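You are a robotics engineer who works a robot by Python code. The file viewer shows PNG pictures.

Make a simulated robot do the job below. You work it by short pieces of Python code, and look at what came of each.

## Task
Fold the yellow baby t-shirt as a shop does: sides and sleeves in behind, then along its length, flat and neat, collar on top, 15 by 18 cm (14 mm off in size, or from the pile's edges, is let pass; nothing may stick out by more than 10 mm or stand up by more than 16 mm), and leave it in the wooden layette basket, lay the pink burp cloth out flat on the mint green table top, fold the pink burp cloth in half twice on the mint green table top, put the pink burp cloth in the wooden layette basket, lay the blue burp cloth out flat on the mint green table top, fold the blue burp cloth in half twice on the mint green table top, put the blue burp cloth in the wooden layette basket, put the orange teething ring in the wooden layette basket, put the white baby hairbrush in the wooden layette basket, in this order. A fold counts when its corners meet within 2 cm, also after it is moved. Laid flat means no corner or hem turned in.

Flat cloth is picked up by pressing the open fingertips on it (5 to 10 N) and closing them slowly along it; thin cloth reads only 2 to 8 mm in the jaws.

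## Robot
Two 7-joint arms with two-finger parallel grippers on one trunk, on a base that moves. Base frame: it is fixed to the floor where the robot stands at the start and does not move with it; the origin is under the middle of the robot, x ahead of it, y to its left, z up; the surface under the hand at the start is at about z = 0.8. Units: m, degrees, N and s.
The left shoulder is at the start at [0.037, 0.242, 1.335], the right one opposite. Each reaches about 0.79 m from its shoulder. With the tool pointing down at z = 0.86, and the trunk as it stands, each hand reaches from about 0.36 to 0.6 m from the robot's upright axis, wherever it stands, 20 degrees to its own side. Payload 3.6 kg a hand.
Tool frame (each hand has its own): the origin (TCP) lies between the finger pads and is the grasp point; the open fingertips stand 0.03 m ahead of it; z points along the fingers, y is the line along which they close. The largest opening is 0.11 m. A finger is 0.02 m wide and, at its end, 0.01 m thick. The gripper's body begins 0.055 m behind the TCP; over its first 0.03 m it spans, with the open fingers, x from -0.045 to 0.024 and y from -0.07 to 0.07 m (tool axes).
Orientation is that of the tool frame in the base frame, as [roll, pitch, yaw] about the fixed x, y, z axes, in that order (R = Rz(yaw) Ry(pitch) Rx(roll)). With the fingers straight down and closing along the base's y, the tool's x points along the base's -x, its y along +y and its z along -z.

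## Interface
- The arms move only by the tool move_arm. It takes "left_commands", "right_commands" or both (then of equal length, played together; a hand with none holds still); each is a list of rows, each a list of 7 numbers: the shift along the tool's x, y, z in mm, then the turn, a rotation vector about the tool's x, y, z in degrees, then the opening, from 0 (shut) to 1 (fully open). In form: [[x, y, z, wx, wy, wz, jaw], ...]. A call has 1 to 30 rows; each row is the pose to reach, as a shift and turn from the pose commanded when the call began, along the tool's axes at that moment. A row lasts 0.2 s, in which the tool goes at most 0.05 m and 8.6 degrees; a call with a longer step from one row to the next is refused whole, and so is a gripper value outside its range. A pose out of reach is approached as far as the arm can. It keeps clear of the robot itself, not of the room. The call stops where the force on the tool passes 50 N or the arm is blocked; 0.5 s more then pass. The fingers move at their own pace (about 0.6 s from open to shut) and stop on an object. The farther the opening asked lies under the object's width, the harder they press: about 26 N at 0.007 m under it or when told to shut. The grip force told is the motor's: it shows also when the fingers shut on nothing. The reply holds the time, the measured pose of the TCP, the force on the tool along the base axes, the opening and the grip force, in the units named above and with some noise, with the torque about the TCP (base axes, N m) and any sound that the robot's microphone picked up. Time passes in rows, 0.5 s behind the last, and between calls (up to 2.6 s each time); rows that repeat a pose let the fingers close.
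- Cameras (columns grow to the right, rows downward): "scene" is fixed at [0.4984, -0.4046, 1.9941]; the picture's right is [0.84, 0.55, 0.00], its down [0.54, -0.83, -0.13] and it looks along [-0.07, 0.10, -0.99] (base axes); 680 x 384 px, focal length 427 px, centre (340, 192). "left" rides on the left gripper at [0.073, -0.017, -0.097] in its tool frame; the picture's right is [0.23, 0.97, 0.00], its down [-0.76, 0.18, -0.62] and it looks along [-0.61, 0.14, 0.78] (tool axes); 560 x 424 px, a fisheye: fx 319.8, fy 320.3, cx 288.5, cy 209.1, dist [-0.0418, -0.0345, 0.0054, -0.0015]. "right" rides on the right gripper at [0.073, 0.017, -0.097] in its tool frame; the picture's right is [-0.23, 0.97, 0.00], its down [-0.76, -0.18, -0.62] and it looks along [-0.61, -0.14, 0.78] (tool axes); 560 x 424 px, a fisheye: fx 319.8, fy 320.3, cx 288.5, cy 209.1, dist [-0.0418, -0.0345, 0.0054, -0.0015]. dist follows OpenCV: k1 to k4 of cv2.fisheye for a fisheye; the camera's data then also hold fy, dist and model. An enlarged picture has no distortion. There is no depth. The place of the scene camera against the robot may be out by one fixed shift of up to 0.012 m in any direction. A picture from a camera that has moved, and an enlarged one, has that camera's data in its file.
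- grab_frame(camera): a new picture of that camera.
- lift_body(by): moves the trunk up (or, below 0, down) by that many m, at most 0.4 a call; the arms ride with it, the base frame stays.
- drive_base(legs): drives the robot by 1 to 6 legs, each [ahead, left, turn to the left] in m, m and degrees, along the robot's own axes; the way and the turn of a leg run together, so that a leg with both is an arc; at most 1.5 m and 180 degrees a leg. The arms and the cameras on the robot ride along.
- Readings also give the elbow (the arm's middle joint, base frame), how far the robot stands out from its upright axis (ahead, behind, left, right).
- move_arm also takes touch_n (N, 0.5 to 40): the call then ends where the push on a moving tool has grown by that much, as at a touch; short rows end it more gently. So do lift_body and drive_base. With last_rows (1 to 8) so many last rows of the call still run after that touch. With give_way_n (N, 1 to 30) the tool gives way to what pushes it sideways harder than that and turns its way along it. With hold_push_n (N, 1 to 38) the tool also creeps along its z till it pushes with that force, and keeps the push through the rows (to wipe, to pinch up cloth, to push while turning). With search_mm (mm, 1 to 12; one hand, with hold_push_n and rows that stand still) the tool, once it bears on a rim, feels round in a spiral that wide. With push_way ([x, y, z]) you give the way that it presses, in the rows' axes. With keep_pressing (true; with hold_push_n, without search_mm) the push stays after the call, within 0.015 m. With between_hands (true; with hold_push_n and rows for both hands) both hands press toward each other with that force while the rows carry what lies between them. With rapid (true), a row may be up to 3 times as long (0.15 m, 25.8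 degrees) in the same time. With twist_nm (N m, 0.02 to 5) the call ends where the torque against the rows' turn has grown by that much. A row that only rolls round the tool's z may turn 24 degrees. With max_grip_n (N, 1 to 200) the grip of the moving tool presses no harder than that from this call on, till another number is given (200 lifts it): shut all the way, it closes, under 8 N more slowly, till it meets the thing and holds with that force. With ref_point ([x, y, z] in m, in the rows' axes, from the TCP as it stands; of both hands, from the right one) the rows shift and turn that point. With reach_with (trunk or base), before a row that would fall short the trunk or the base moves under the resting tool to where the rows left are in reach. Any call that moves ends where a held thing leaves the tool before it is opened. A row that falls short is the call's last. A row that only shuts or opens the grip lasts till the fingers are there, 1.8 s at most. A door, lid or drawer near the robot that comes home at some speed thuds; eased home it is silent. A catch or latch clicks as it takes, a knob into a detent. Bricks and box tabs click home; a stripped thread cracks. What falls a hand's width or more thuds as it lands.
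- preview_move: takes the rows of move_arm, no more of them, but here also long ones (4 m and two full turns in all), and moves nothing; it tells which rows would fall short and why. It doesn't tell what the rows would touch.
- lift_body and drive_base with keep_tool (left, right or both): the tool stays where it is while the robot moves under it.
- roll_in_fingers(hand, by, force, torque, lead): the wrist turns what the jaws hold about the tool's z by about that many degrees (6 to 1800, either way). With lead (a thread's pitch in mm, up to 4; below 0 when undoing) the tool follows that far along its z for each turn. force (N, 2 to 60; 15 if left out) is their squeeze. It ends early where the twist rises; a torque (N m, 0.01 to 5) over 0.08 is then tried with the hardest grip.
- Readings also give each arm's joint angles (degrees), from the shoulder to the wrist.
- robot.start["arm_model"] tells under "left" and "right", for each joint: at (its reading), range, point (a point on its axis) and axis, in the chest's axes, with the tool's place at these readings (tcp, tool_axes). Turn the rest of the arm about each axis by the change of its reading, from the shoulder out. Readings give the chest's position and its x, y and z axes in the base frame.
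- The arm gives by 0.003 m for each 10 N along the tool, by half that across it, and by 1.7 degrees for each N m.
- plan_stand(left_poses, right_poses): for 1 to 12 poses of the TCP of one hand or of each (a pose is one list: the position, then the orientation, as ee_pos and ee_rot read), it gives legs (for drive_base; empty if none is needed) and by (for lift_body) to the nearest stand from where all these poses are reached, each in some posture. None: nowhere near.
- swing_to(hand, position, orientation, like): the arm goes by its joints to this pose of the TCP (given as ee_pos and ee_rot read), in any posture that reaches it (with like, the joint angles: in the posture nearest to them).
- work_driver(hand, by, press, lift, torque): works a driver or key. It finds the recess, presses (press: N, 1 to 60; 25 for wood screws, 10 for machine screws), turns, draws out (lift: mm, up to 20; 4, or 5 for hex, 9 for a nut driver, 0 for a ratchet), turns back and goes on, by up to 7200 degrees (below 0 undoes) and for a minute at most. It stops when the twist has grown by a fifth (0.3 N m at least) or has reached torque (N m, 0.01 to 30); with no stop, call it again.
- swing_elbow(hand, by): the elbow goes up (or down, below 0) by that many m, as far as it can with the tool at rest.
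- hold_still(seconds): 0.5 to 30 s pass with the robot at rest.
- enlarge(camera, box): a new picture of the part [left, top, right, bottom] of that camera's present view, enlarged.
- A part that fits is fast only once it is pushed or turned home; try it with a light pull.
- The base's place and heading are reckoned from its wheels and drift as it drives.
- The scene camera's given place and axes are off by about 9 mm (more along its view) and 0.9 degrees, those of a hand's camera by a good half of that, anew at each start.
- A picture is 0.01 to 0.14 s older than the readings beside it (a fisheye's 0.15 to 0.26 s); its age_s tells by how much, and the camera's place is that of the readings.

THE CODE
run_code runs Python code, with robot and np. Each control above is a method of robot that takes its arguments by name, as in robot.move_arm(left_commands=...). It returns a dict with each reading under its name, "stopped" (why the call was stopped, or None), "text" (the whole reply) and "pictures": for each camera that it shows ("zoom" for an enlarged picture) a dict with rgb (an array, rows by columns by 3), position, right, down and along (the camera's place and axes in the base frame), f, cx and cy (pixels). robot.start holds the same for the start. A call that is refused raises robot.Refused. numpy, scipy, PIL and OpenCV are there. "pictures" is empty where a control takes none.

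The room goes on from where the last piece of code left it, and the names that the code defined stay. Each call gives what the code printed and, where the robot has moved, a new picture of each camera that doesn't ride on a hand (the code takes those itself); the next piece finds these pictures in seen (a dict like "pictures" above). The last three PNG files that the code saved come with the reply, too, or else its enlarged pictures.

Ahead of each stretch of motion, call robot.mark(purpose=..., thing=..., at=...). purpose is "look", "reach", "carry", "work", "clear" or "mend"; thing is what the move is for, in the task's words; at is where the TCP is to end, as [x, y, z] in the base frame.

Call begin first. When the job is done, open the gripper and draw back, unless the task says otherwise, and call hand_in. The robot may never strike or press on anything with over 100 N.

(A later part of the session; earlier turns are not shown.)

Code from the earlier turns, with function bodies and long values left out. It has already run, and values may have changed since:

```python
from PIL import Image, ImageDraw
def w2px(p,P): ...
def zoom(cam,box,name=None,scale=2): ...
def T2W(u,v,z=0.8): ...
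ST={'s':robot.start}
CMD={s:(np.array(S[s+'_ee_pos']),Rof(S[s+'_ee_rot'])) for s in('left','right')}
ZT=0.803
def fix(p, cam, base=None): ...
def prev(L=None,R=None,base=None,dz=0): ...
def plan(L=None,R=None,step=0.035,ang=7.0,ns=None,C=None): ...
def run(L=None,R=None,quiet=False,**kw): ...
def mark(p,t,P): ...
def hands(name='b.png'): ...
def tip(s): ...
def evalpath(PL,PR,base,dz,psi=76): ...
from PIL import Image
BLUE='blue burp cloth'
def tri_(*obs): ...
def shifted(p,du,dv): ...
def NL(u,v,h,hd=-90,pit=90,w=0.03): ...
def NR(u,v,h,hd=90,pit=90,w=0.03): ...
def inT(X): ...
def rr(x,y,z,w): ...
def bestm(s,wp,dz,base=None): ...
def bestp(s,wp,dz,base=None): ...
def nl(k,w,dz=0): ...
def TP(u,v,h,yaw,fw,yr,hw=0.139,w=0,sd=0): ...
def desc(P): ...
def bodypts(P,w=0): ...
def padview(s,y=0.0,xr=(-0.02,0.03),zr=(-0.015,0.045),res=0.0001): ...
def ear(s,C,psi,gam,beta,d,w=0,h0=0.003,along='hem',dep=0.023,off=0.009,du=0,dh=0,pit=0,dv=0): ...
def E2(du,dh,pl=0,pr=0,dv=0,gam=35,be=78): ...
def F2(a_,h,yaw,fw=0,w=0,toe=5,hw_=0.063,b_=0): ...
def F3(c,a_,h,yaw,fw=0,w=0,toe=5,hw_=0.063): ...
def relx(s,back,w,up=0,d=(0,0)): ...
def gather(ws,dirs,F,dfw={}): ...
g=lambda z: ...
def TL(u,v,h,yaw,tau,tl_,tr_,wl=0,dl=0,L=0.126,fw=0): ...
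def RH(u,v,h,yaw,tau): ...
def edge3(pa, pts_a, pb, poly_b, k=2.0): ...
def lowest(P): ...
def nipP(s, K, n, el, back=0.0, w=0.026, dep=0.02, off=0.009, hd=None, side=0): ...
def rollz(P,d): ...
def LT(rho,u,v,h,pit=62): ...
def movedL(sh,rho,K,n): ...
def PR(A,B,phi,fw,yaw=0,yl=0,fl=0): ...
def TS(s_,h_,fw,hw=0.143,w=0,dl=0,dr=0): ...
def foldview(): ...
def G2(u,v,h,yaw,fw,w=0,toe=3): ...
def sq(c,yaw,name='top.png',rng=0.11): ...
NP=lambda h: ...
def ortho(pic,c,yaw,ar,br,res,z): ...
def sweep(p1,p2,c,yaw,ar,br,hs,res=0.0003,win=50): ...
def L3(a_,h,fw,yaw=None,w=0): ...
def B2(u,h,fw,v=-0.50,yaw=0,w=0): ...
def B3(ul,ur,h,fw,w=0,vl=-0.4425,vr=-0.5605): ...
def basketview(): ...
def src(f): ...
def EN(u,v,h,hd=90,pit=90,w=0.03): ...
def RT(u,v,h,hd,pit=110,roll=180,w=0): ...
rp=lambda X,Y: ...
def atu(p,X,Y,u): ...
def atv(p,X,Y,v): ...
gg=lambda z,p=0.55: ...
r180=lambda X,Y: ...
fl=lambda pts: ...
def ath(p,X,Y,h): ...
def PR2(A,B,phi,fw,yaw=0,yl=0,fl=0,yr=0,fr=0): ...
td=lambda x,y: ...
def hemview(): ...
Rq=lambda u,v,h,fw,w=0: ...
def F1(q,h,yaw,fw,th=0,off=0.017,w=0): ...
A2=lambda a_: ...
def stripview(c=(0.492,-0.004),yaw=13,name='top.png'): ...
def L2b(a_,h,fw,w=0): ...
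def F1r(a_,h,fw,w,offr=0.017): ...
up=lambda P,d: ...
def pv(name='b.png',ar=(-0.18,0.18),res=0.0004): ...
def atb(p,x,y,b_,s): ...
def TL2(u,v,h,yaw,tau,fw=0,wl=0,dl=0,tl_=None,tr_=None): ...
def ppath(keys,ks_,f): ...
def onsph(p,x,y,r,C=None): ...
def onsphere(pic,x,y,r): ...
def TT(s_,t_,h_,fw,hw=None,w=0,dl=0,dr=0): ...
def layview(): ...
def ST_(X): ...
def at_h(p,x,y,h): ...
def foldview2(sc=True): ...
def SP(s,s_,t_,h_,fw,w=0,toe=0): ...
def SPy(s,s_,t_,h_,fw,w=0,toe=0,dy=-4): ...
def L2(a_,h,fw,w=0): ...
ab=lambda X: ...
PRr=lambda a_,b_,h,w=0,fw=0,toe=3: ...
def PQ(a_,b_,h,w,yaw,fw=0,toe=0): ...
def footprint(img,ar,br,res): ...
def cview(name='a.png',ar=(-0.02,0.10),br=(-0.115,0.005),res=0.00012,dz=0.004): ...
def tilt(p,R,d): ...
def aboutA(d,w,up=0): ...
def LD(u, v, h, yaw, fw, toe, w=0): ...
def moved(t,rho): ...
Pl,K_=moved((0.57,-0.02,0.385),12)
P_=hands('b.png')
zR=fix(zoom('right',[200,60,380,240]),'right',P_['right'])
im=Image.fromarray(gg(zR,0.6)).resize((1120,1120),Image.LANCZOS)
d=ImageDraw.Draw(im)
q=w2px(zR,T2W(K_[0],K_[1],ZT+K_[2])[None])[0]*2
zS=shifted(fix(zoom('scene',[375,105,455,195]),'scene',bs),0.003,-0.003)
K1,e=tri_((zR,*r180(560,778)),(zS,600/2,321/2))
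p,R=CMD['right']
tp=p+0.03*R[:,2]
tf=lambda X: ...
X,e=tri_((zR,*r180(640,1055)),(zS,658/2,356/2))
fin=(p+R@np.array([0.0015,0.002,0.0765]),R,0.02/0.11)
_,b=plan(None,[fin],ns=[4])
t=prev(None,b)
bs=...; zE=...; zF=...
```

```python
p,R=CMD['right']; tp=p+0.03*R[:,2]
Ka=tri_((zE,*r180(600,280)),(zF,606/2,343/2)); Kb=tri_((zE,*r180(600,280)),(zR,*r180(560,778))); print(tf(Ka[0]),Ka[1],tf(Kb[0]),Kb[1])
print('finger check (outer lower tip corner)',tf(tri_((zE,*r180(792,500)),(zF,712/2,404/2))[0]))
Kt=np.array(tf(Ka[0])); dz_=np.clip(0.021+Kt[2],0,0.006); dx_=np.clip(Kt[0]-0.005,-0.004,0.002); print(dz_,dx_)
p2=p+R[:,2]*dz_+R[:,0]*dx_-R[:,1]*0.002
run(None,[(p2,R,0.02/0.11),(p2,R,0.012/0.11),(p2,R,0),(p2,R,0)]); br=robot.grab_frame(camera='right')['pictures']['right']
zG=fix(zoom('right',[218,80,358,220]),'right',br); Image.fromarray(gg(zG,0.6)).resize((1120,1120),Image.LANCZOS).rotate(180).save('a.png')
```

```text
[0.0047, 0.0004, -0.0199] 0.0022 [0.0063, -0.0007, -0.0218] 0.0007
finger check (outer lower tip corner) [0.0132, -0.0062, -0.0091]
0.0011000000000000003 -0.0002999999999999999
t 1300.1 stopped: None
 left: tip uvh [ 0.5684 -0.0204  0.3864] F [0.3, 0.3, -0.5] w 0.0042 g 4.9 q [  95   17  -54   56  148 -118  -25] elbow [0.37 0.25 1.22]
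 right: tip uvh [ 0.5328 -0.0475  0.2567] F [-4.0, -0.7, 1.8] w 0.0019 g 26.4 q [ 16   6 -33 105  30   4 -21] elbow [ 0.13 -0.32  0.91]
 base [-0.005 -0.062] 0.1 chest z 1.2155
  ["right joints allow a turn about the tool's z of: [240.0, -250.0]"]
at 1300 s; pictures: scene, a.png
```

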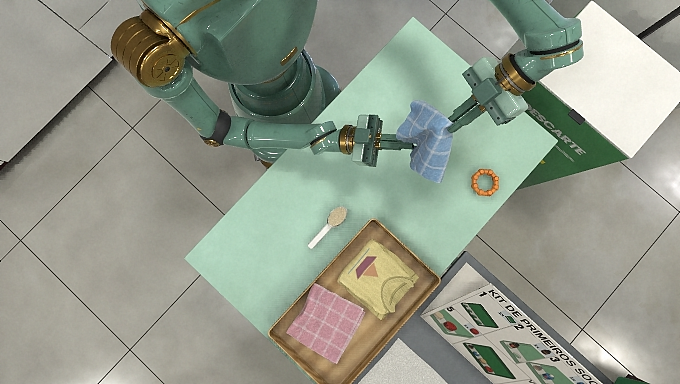

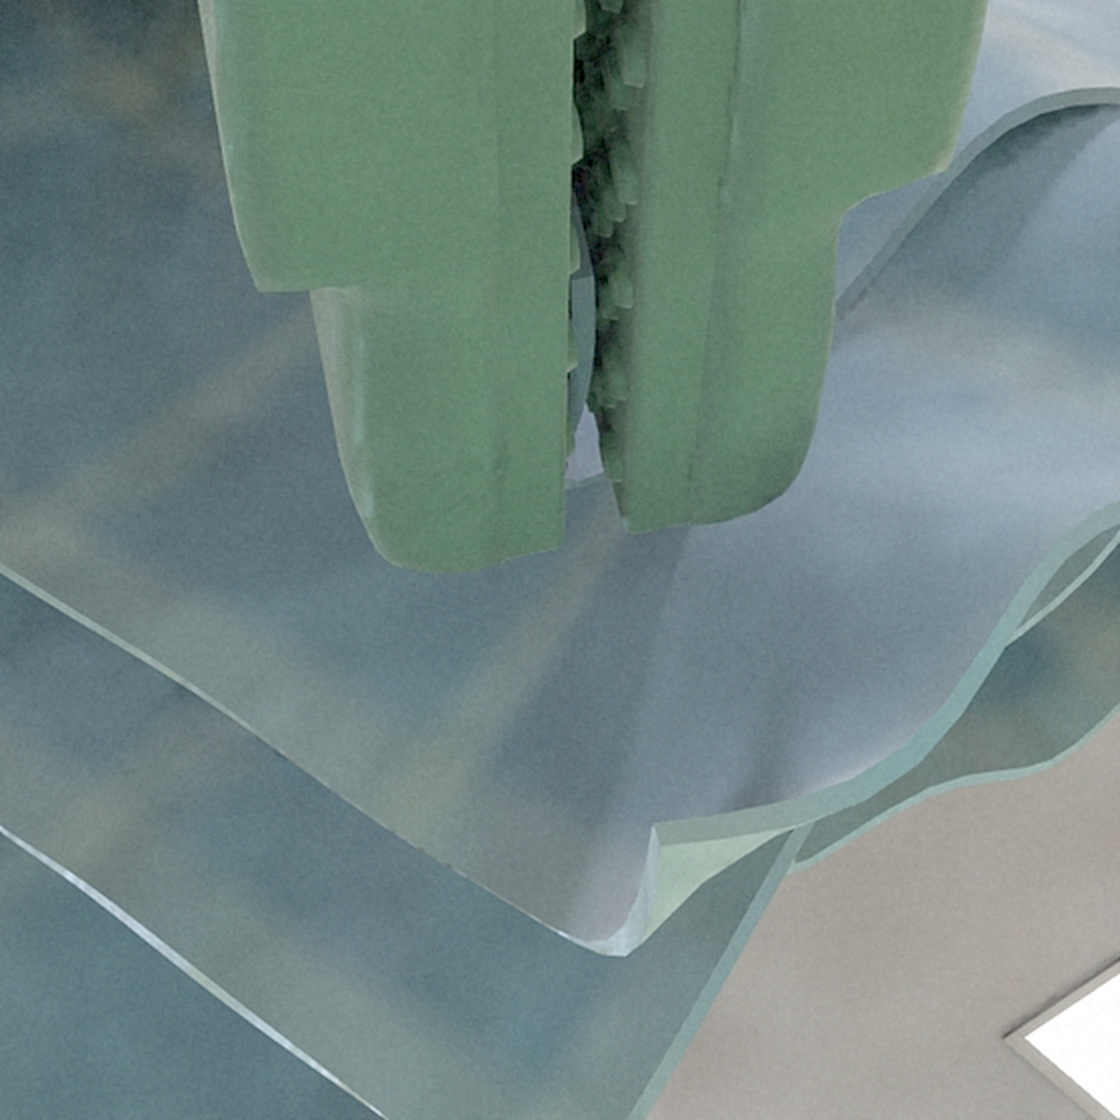

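```python
R_=[NR(0.548,-0.075,0.30,34,104,0),NR(0.56,-0.108,0.365,33,80,0),NR(0.565,-0.122,0.425,33,52,0)]
L_=[LD(0.572,-0.005,0.395,-18,6,45),LD(0.576,0.012,0.392,-14,6,45),LD(0.578,0.015,0.385,-10,6,45)]
a,b=plan(L_,R_,ang=7); t=prev(a,b); e=evalpath(a,b,None,0); print(len(a),t,e,[td(x,y) for x,y in zip(a,b)])
if t.startswith('every') and e[1]>0.02:
    mark('mend',BLUE,b[-1][0]); run(a,b); P_=hands('b.png'); zoom('scene',[360,90,520,240],'top.png',1.3)
```

```text
10 every row is in reach (10, np.float64(0.09), 53, np.float64(0.158)) [0.125, 0.119, 0.114, 0.114, 0.117, 0.124, 0.125, 0.129, 0.135, 0.144]
t 1303.0 stopped: None
 left: tip uvh [0.5785 0.0148 0.3804] F [0.2, 0.3, -0.2] w 0.0042 g 4.7 q [  93   23  -53   62  145 -114  -22] elbow [0.36 0.28 1.21]
 right: tip uvh [ 0.5662 -0.1223  0.421 ] F [-2.9, 0.3, 2.1] w 0.0019 g 26.2 q [  68   -4  -13  108   89 -151   67] elbow [ 0.34 -0.27  1.09]
 base [-0.005 -0.062] 0.1 chest z 1.2154
  ["left joints allow a turn about the tool's z of: [180.0, -210.0]", "right joints allow a turn about the tool's z of: [100.0, -240.0]"]
at 1304 s; pictures: scene, b.png, top.png
```

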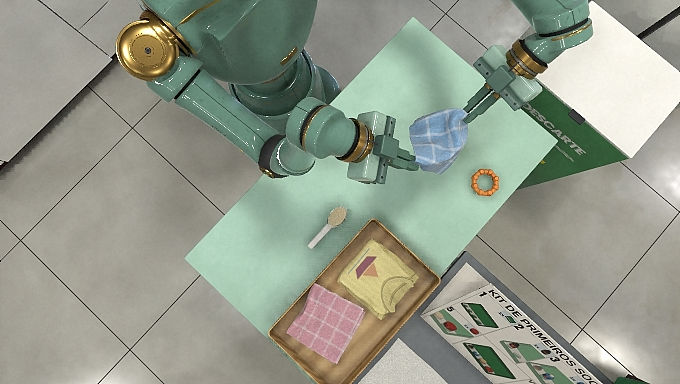

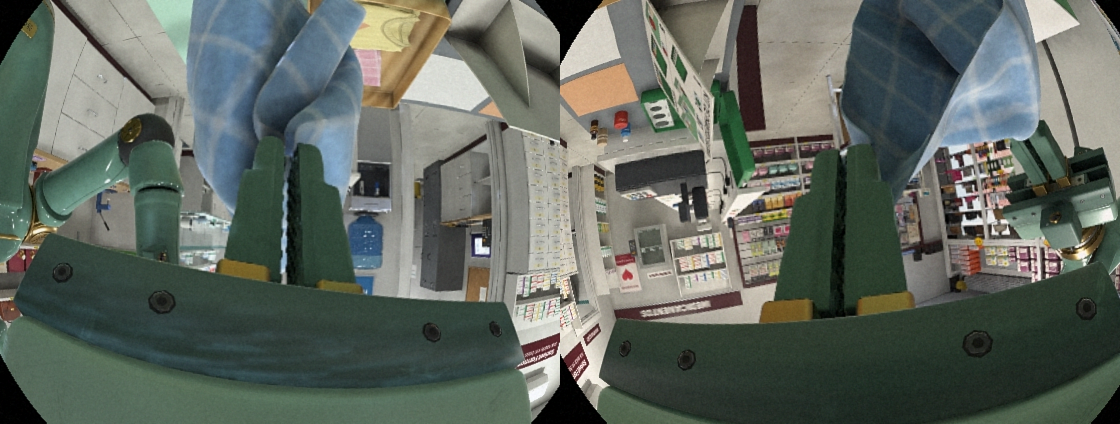

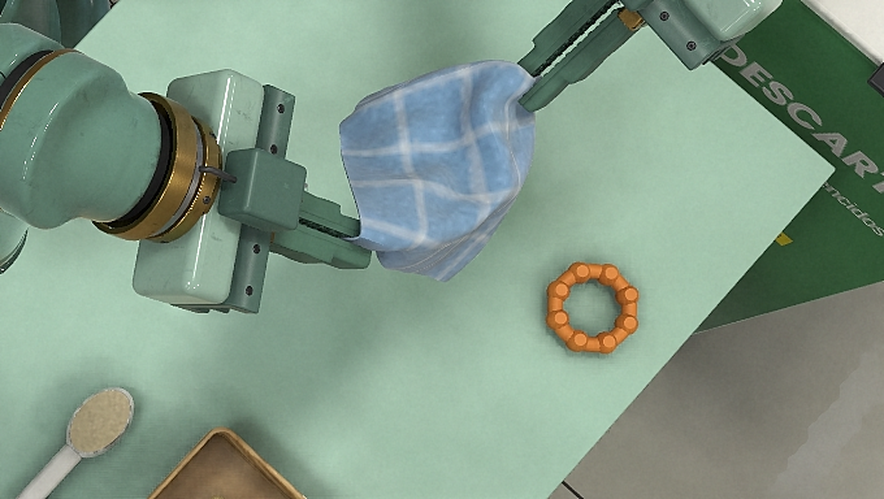

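```python
R_=[NR(0.566,-0.122,0.435,33,52,0),NR(0.565,-0.12,0.465,32,50,0),rollz(NR(0.575,-0.116,0.487,20,52,0),-90),rollz(NR(0.59,-0.099,0.49,8,64,0),-180),RT(0.61,-0.069,0.488,-15,94,-180),RT(0.618,-0.052,0.487,-32,110,-180)]
L_=[relx('left',0.003,0.024),relx('left',0.035,0.03,d=(0,0.012)),NL(0.55,0.09,0.30,-72,58,0.03),NL(0.50,0.04,0.21,-42,76,0.028),NL(0.487,-0.005,0.192,-22,84,0.028),NL(0.483,-0.028,0.188,-12,84,0.028)]
a,b=plan(L_,R_,ns=[1,2,12,12,7,4]); print(evalpath(a,b,None,0),min(lowest(x) for x in a)); t=prev(a[:15],b[:15]); print(t,prev(L_,R_))
if t.startswith('every'):
    mark('mend',BLUE,a[-1][0]); r=run(a[:15],b[:15]); t=prev(a[15:],b[15:]); print(t)
    if t.startswith('every') and not r['stopped']: run(a[15:],b[15:])
```

```text
(10, np.float64(0.098), 57, np.float64(0.053)) 0.097
every row is in reach every row is in reach
t 1307.1 stopped: None
 left: tip uvh [0.5497 0.09   0.2957] F [0.4, 0.6, -0.4] w 0.0302 g 0.1 q [ 64  48 -42  97 125 -77 -15] elbow [0.26 0.4  1.11]
 right: tip uvh [ 0.5746 -0.1162  0.4834] F [-2.9, 0.2, 1.7] w 0.0019 g 25.7 q [  88   10  -34  101   93 -139   -4] elbow [ 0.37 -0.34  1.19]
 base [-0.005 -0.062] 0.1 chest z 1.2147
  ["left joints allow a turn about the tool's z of: [170.0, -220.0]", "right joints allow a turn about the tool's z of: [170.0, -170.0]"]
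every row is in reach
t 1312.8 stopped: None
 left: tip uvh [ 0.4832 -0.0285  0.1824] F [0.5, 0.6, -0.8] w 0.0272 g 0.0 q [ -1  -1 -34 124 -27 -45  40] elbow [0.04 0.16 0.9 ]
 right: tip uvh [ 0.6177 -0.0519  0.4835] F [-3.5, -0.3, -1.0] w 0.0019 g 26.0 q [  88  -10  -79   70   13 -134  -56] elbow [ 0.36 -0.22  1.17]
 base [-0.005 -0.062] 0.1 chest z 1.215
  ["left joints allow a turn about the tool's z of: [360.0, 0.0]", "right joints allow a turn about the tool's z of: [260.0, -150.0]"]
at 1313 s; pictures: scene
```

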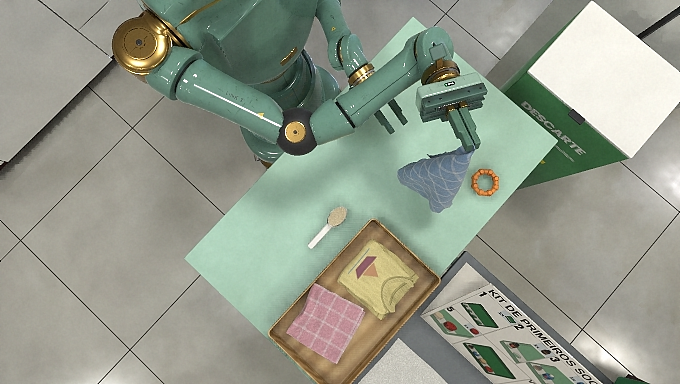

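```python
P_=hands('b.png'); zA=fix(zoom('left',[160,0,410,250]),'left',P_['left']); Image.fromarray(gg(zA,0.6)).resize((1120,1120),Image.LANCZOS).rotate(180).save('a.png')
bs=robot.grab_frame(camera='scene')['pictures']['scene']
zB=shifted(fix(zoom('scene',[400,100,500,215]),'scene',bs),0.004,-0.003); Image.fromarray(gg(zB,0.9)).resize((1360,768),Image.LANCZOS).save('top.png')
```

```text
at 1316 s; pictures: b.png, a.png, top.png
```

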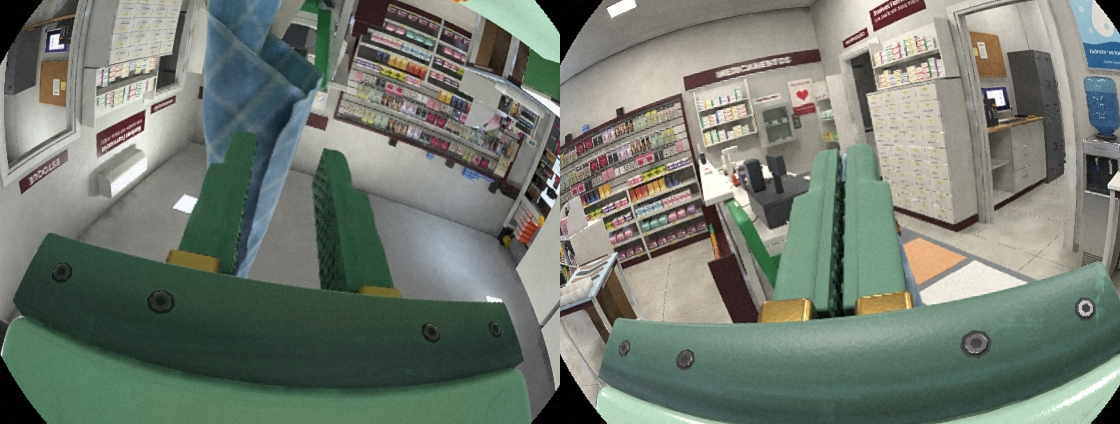

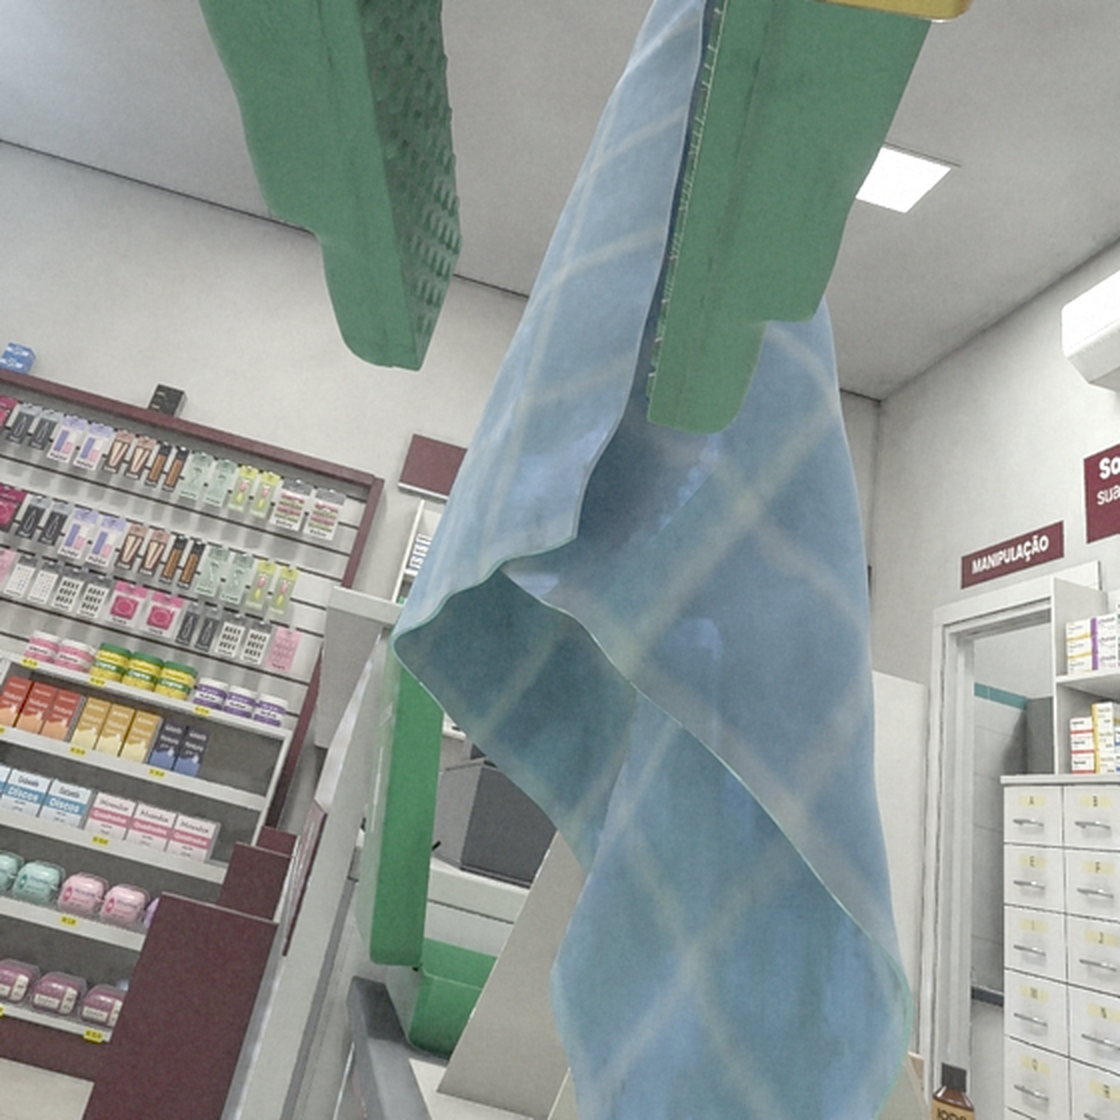

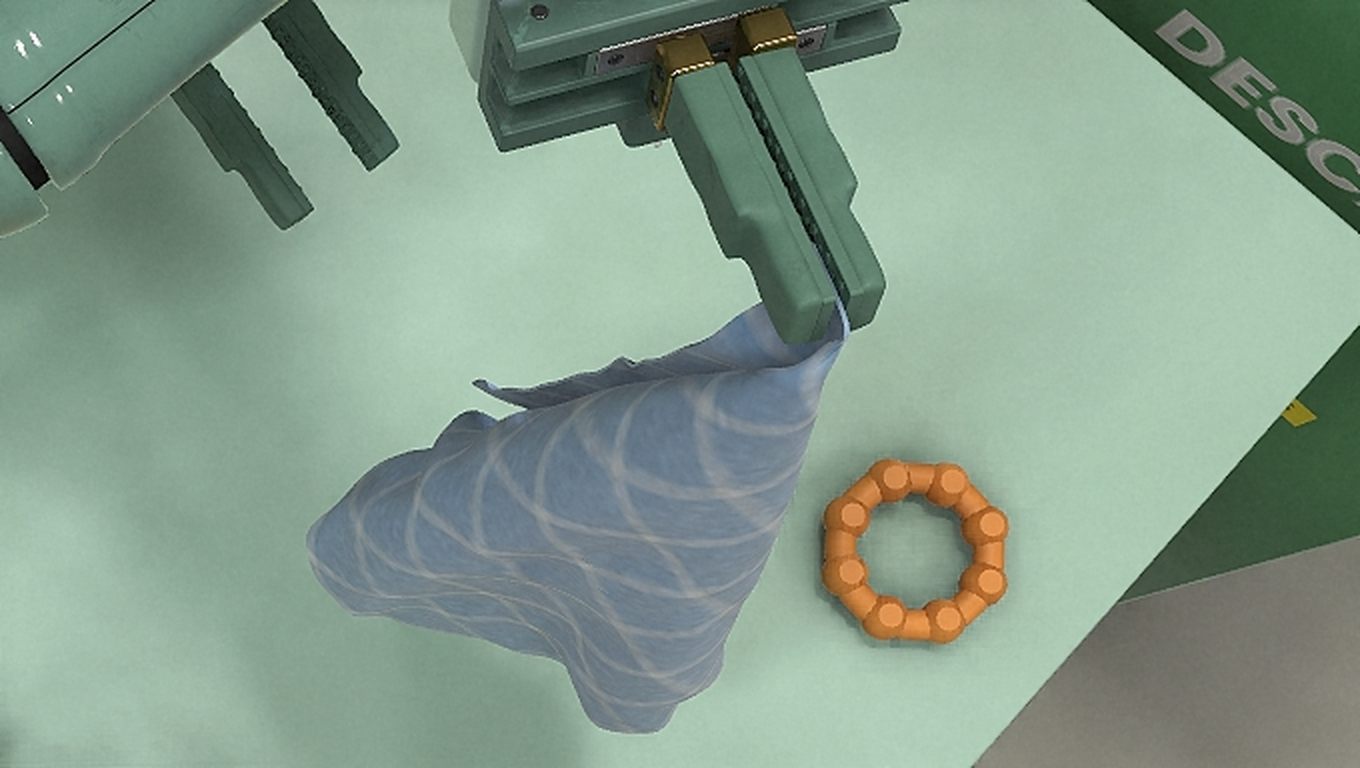

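```python
zB2=shifted(fix(zoom('scene',[415,140,455,175]),'scene',bs),0.004,-0.003); Image.fromarray(gg(zB2,0.9)).resize((1360,768),Image.LANCZOS).save('top.png')
zA2=fix(zoom('left',[250,60,340,150]),'left',P_['left']); Image.fromarray(gg(zA2,0.6)).resize((1120,1120),Image.LANCZOS).rotate(180).save('a.png')
B_,e=tri_((zA,*r180(577,540)),(zB,473/2,383/2)); print(B_,e,np.linalg.norm(B_-tip('right')))
```

```text
[ 0.5592 -0.0453  0.1774] 0.0055 0.31166847065961223
at 1318 s; pictures: top.png, a.png
```

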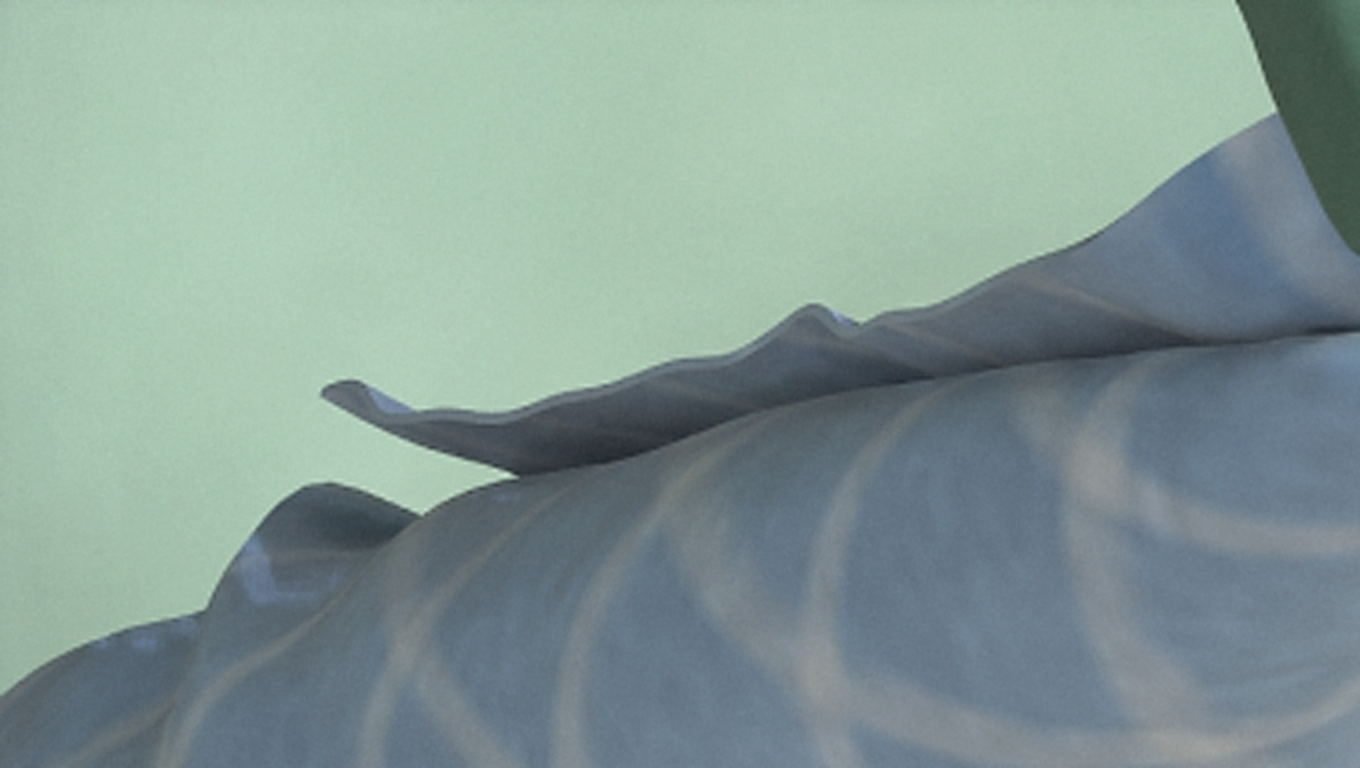

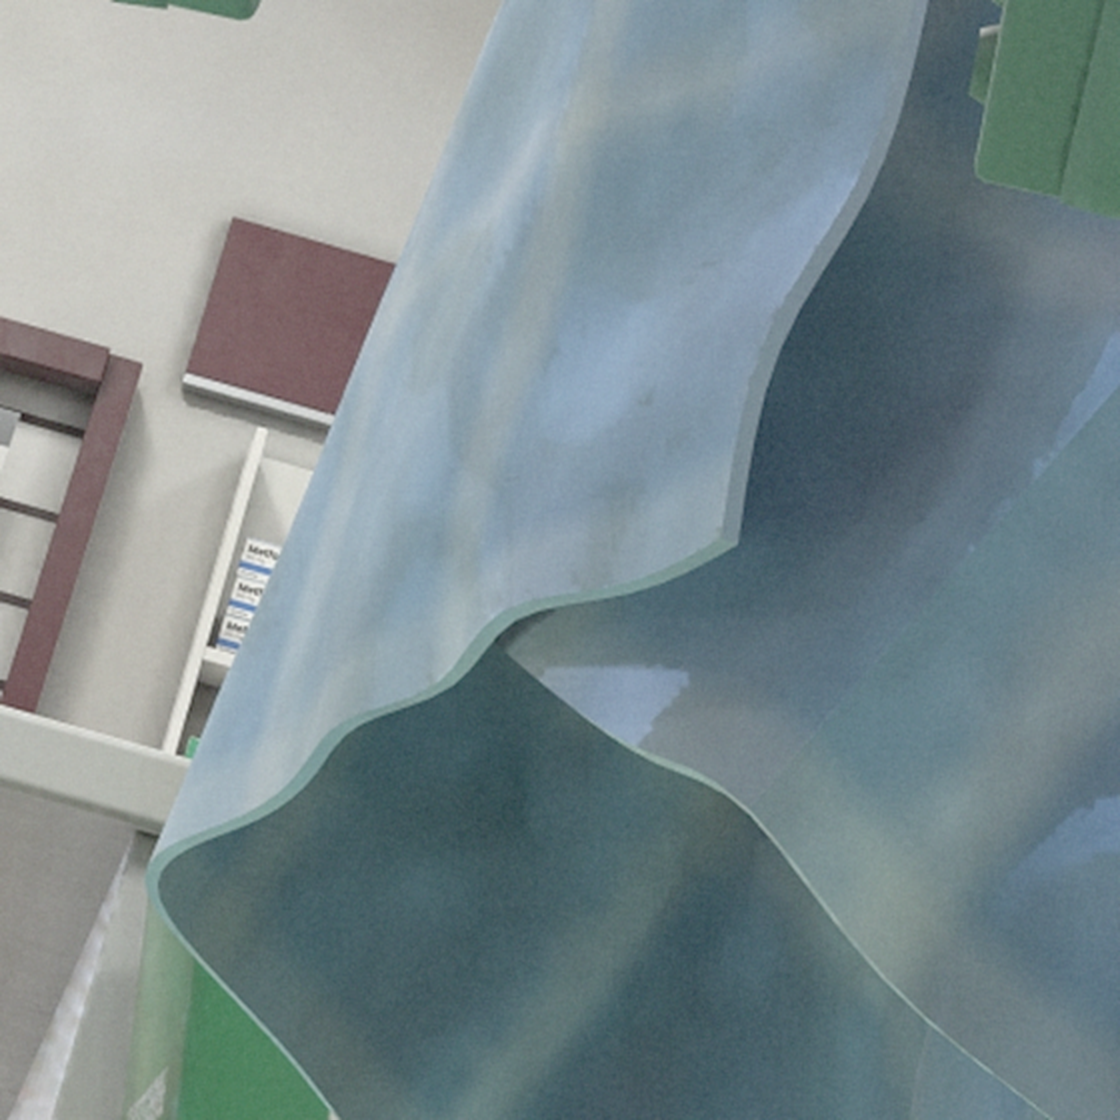

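```python
bl=robot.grab_frame(camera='left')['pictures']['left']
zA2=fix(zoom('left',[250,60,340,150]),'left',bl); Image.fromarray(gg(zA2,0.6)).resize((1120,1120),Image.LANCZOS).rotate(180).save('a.png')
zB2=shifted(fix(zoom('scene',[415,140,455,175]),'scene',bs),0.004,-0.003); Image.fromarray(gg(zB2,0.9)).resize((1360,768),Image.LANCZOS).save('top.png')
zB3=shifted(fix(zoom('scene',[370,100,415,140]),'scene',bs),0.004,-0.003); im=Image.fromarray(gg(zB3,0.7)).resize((1360,768),Image.LANCZOS); d=ImageDraw.Draw(im)
p,R=CMD['left']; tp=p+0.03*R[:,2]; w=ST['s']['left_width']
for sg in(1,-1):
    for x in(-0.01,0.01):
        q=w2px(zB3,(tp+R[:,0]*x+R[:,1]*sg*w/2)[None])[0]*2; d.ellipse([q[0]-4,q[1]-4,q[0]+4,q[1]+4],outline=(255,0,0))
im.save('b.png')
```

```text
at 1318 s; pictures: a.png, top.png, b.png
```

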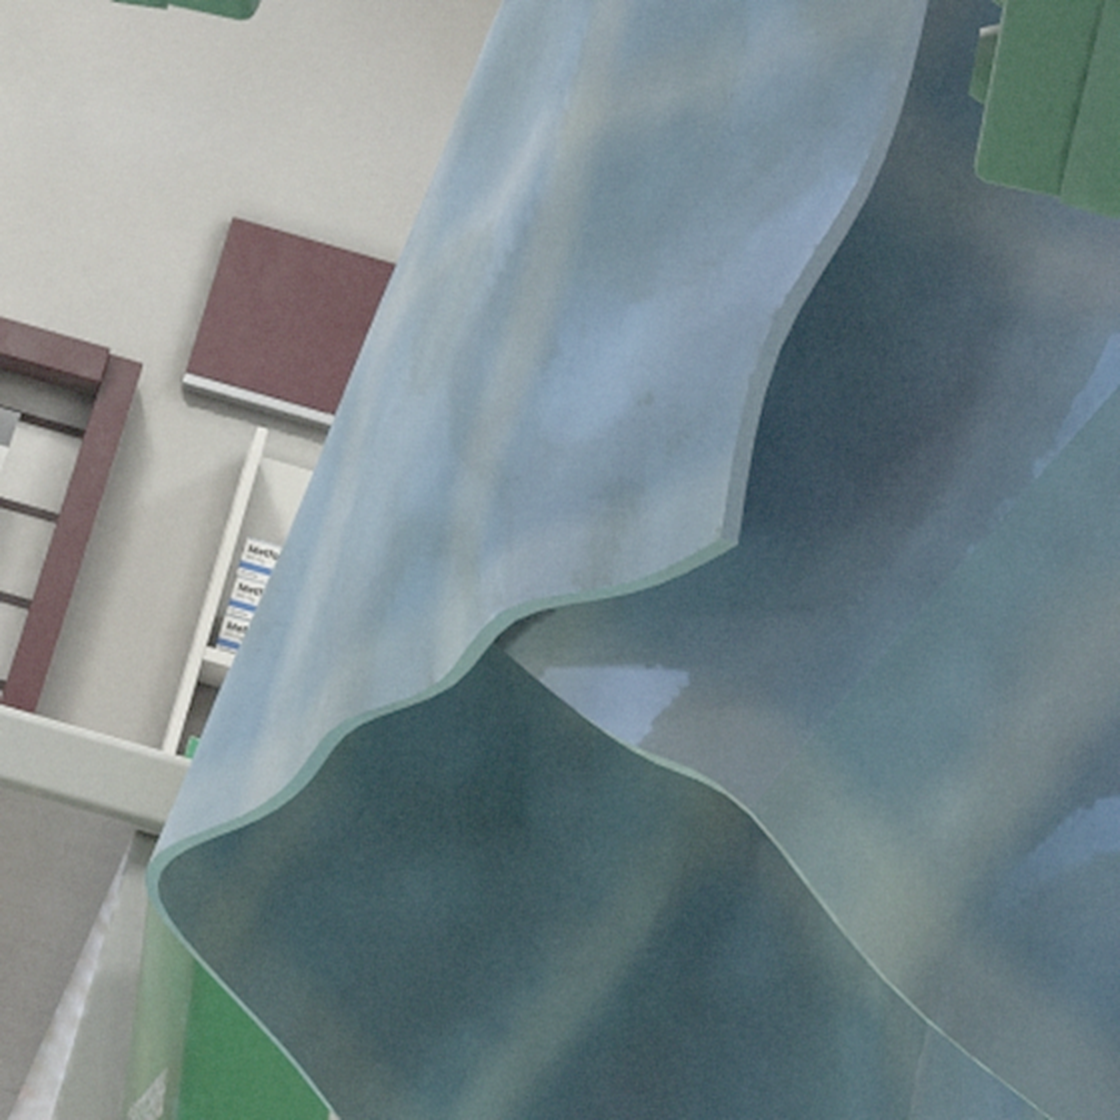

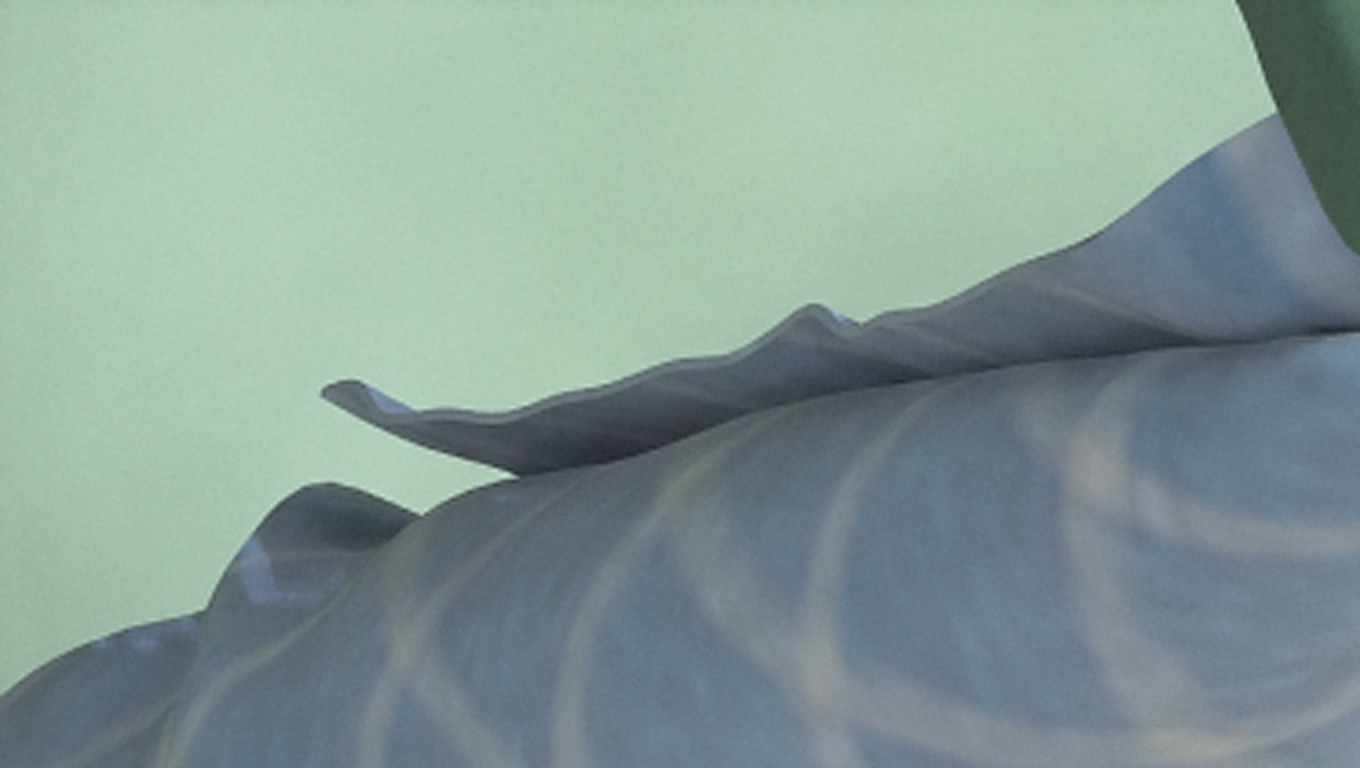

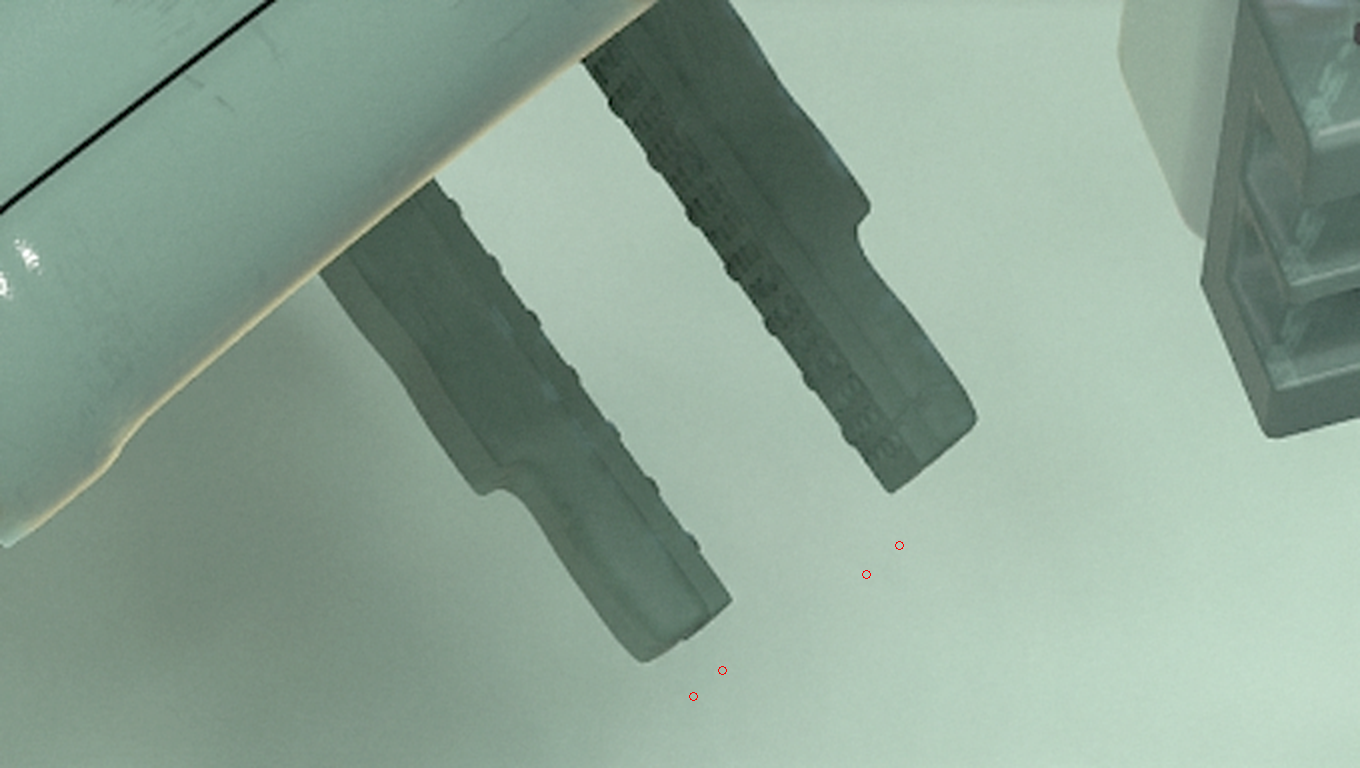

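```python
zB4=shifted(zB2,0.0046,-0.008)
B_,e=tri_((zA2,*r180(733,542)),(zB4,322/2,392/2)); print(B_,e)
print('low hem',edge3(zA2,fl([(660,582),(580,600),(510,620)]),zB4,[(322,392),(370,422),(440,452),(520,474),(620,505)]))
print('up hem',edge3(zA2,fl([(750,420),(790,310),(860,195),(910,60)]),zB4,[(322,392),(350,381),(410,411),(500,416),(570,396),(680,361)]))
print('lobe hem',edge3(zA2,fl([(560,692),(640,752),(730,797),(800,880),(900,990)]),zB4,[(520,560),(420,516),(330,484),(270,520),(210,605),(100,640)]))
for hd in(10,20,25,30):
    print(hd,[evalpath([NL(0.565+k*np.cos(np.radians(hd)),-0.05+k*np.sin(np.radians(hd)),0.185,hd,86)],None,None,0) for k in(-0.04,0.02)])
```

```text
[ 0.5645 -0.0497  0.1781] 0.0005
low hem [([0.571, -0.047, 0.176], 1), ([0.581, -0.044, 0.176], 0), ([0.587, -0.04, 0.174], 2)]
up hem [([0.565, -0.05, 0.186], 1), ([0.565, -0.051, 0.193], 2), ([0.565, -0.054, 0.202], 1), ([0.566, -0.056, 0.213], 1)]
lobe hem [([0.593, -0.045, 0.172], 15), ([0.581, -0.05, 0.168], 0), ([0.571, -0.054, 0.165], 1), ([0.57, -0.059, 0.161], 2), ([0.571, -0.067, 0.157], 2)]
10 [(31, 9, 100, np.float64(0.085)), (31, 9, 92, np.float64(0.142))]
20 [(23, 9, 90, np.float64(0.104)), (25, 9, 84, np.float64(0.155))]
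25 [(16, 9, 84, np.float64(0.118)), (22, 9, 79, np.float64(0.164))]
30 [(9, 9, 77, np.float64(0.134)), (18, 9, 73, np.float64(0.175))]
at 1318 s; pictures: none, as the robot has not moved
```

```python
hd_=20; nB=(-np.sin(np.radians(hd_)),np.cos(np.radians(hd_)),0)
pre=nipP('left',B_,nB,-6,0.046,0.02,dep=0.022,off=0.005,hd=hd_,side=0.003); fin=nipP('left',B_,nB,-6,0,0.02,dep=0.022,off=0.005,hd=hd_,side=0.003)
print(desc(pre),desc(fin))
mid=NL(0.512,-0.048,0.188,5,84,0.024)
a,_=plan([mid,pre],None,ang=6,step=0.02); t=prev(a+[fin]); print(len(a),t,evalpath(a+[fin],[CMD['right']+(0,)]*(len(a)+1),None,0))
if t.startswith('every'):
    mark('mend',BLUE,fin[0]); run(a)
```

```text
(array([ 0.5415, -0.0549,  0.1856]), array([-0.1 , -0.04, -0.99]), array([ 0.93,  0.34, -0.1 ])) (array([ 0.5845, -0.0392,  0.1808]), array([-0.1 , -0.04, -0.99]), array([ 0.93,  0.34, -0.1 ]))
6 every row is in reach (13, np.float64(0.059), 70, np.float64(0.053))
t 1321.1 stopped: None
 left: tip uvh [ 0.5419 -0.0546  0.1858] F [0.0, 0.3, -0.8] w 0.0212 g 0.1 q [ 28 -10 -54  91 -38 -98  98] elbow [0.18 0.11 0.94]
 right: tip uvh [ 0.6178 -0.052   0.4834] F [-3.8, -0.8, -0.2] w 0.0019 g 26.2 q [  88  -10  -79   70   14 -134  -56] elbow [ 0.36 -0.22  1.17]
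 base [-0.005 -0.062] 0.1 chest z 1.2156
  ["left joints allow a turn about the tool's z of: [360.0, 0.0]"]
at 1321 s; pictures: scene
```

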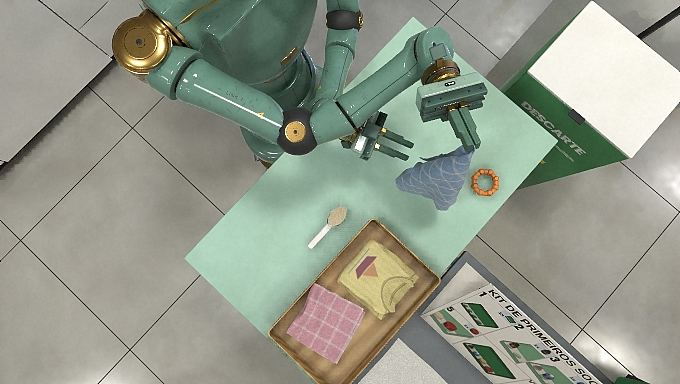

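```python
bl=robot.grab_frame(camera='left')['pictures']['left']
zC=fix(zoom('left',[218,60,358,200]),'left',bl); im=Image.fromarray(gg(zC,0.6)).resize((1120,1120),Image.LANCZOS); d=ImageDraw.Draw(im)
q=w2px(zC,T2W(B_[0],B_[1],ZT+B_[2])[None])[0]*2; d.ellipse([q[0]-5,q[1]-5,q[0]+5,q[1]+5],outline=(255,255,0)); print(1120-q)
im.rotate(180).save('a.png')
bs=robot.grab_frame(camera='scene')['pictures']['scene']
zD=shifted(fix(zoom('scene',[405,135,450,175]),'scene',bs),0.0086,-0.011); im=Image.fromarray(gg(zD,0.8)).resize((1360,768),Image.LANCZOS); d=ImageDraw.Draw(im)
p,R=CMD['left']; tp=p+0.03*R[:,2]; w=ST['s']['left_width']
for X in [tp+R[:,0]*x+R[:,1]*sg*w/2 for sg in(1,-1) for x in(-0.01,0.01)]+[T2W(B_[0],B_[1],ZT+B_[2])]:
    q=w2px(zD,X[None])[0]*2; d.ellipse([q[0]-4,q[1]-4,q[0]+4,q[1]+4],outline=(255,0,0))
im.save('top.png')
```

```text
[596.2788 542.8779]
at 1321 s; pictures: a.png, top.png
```

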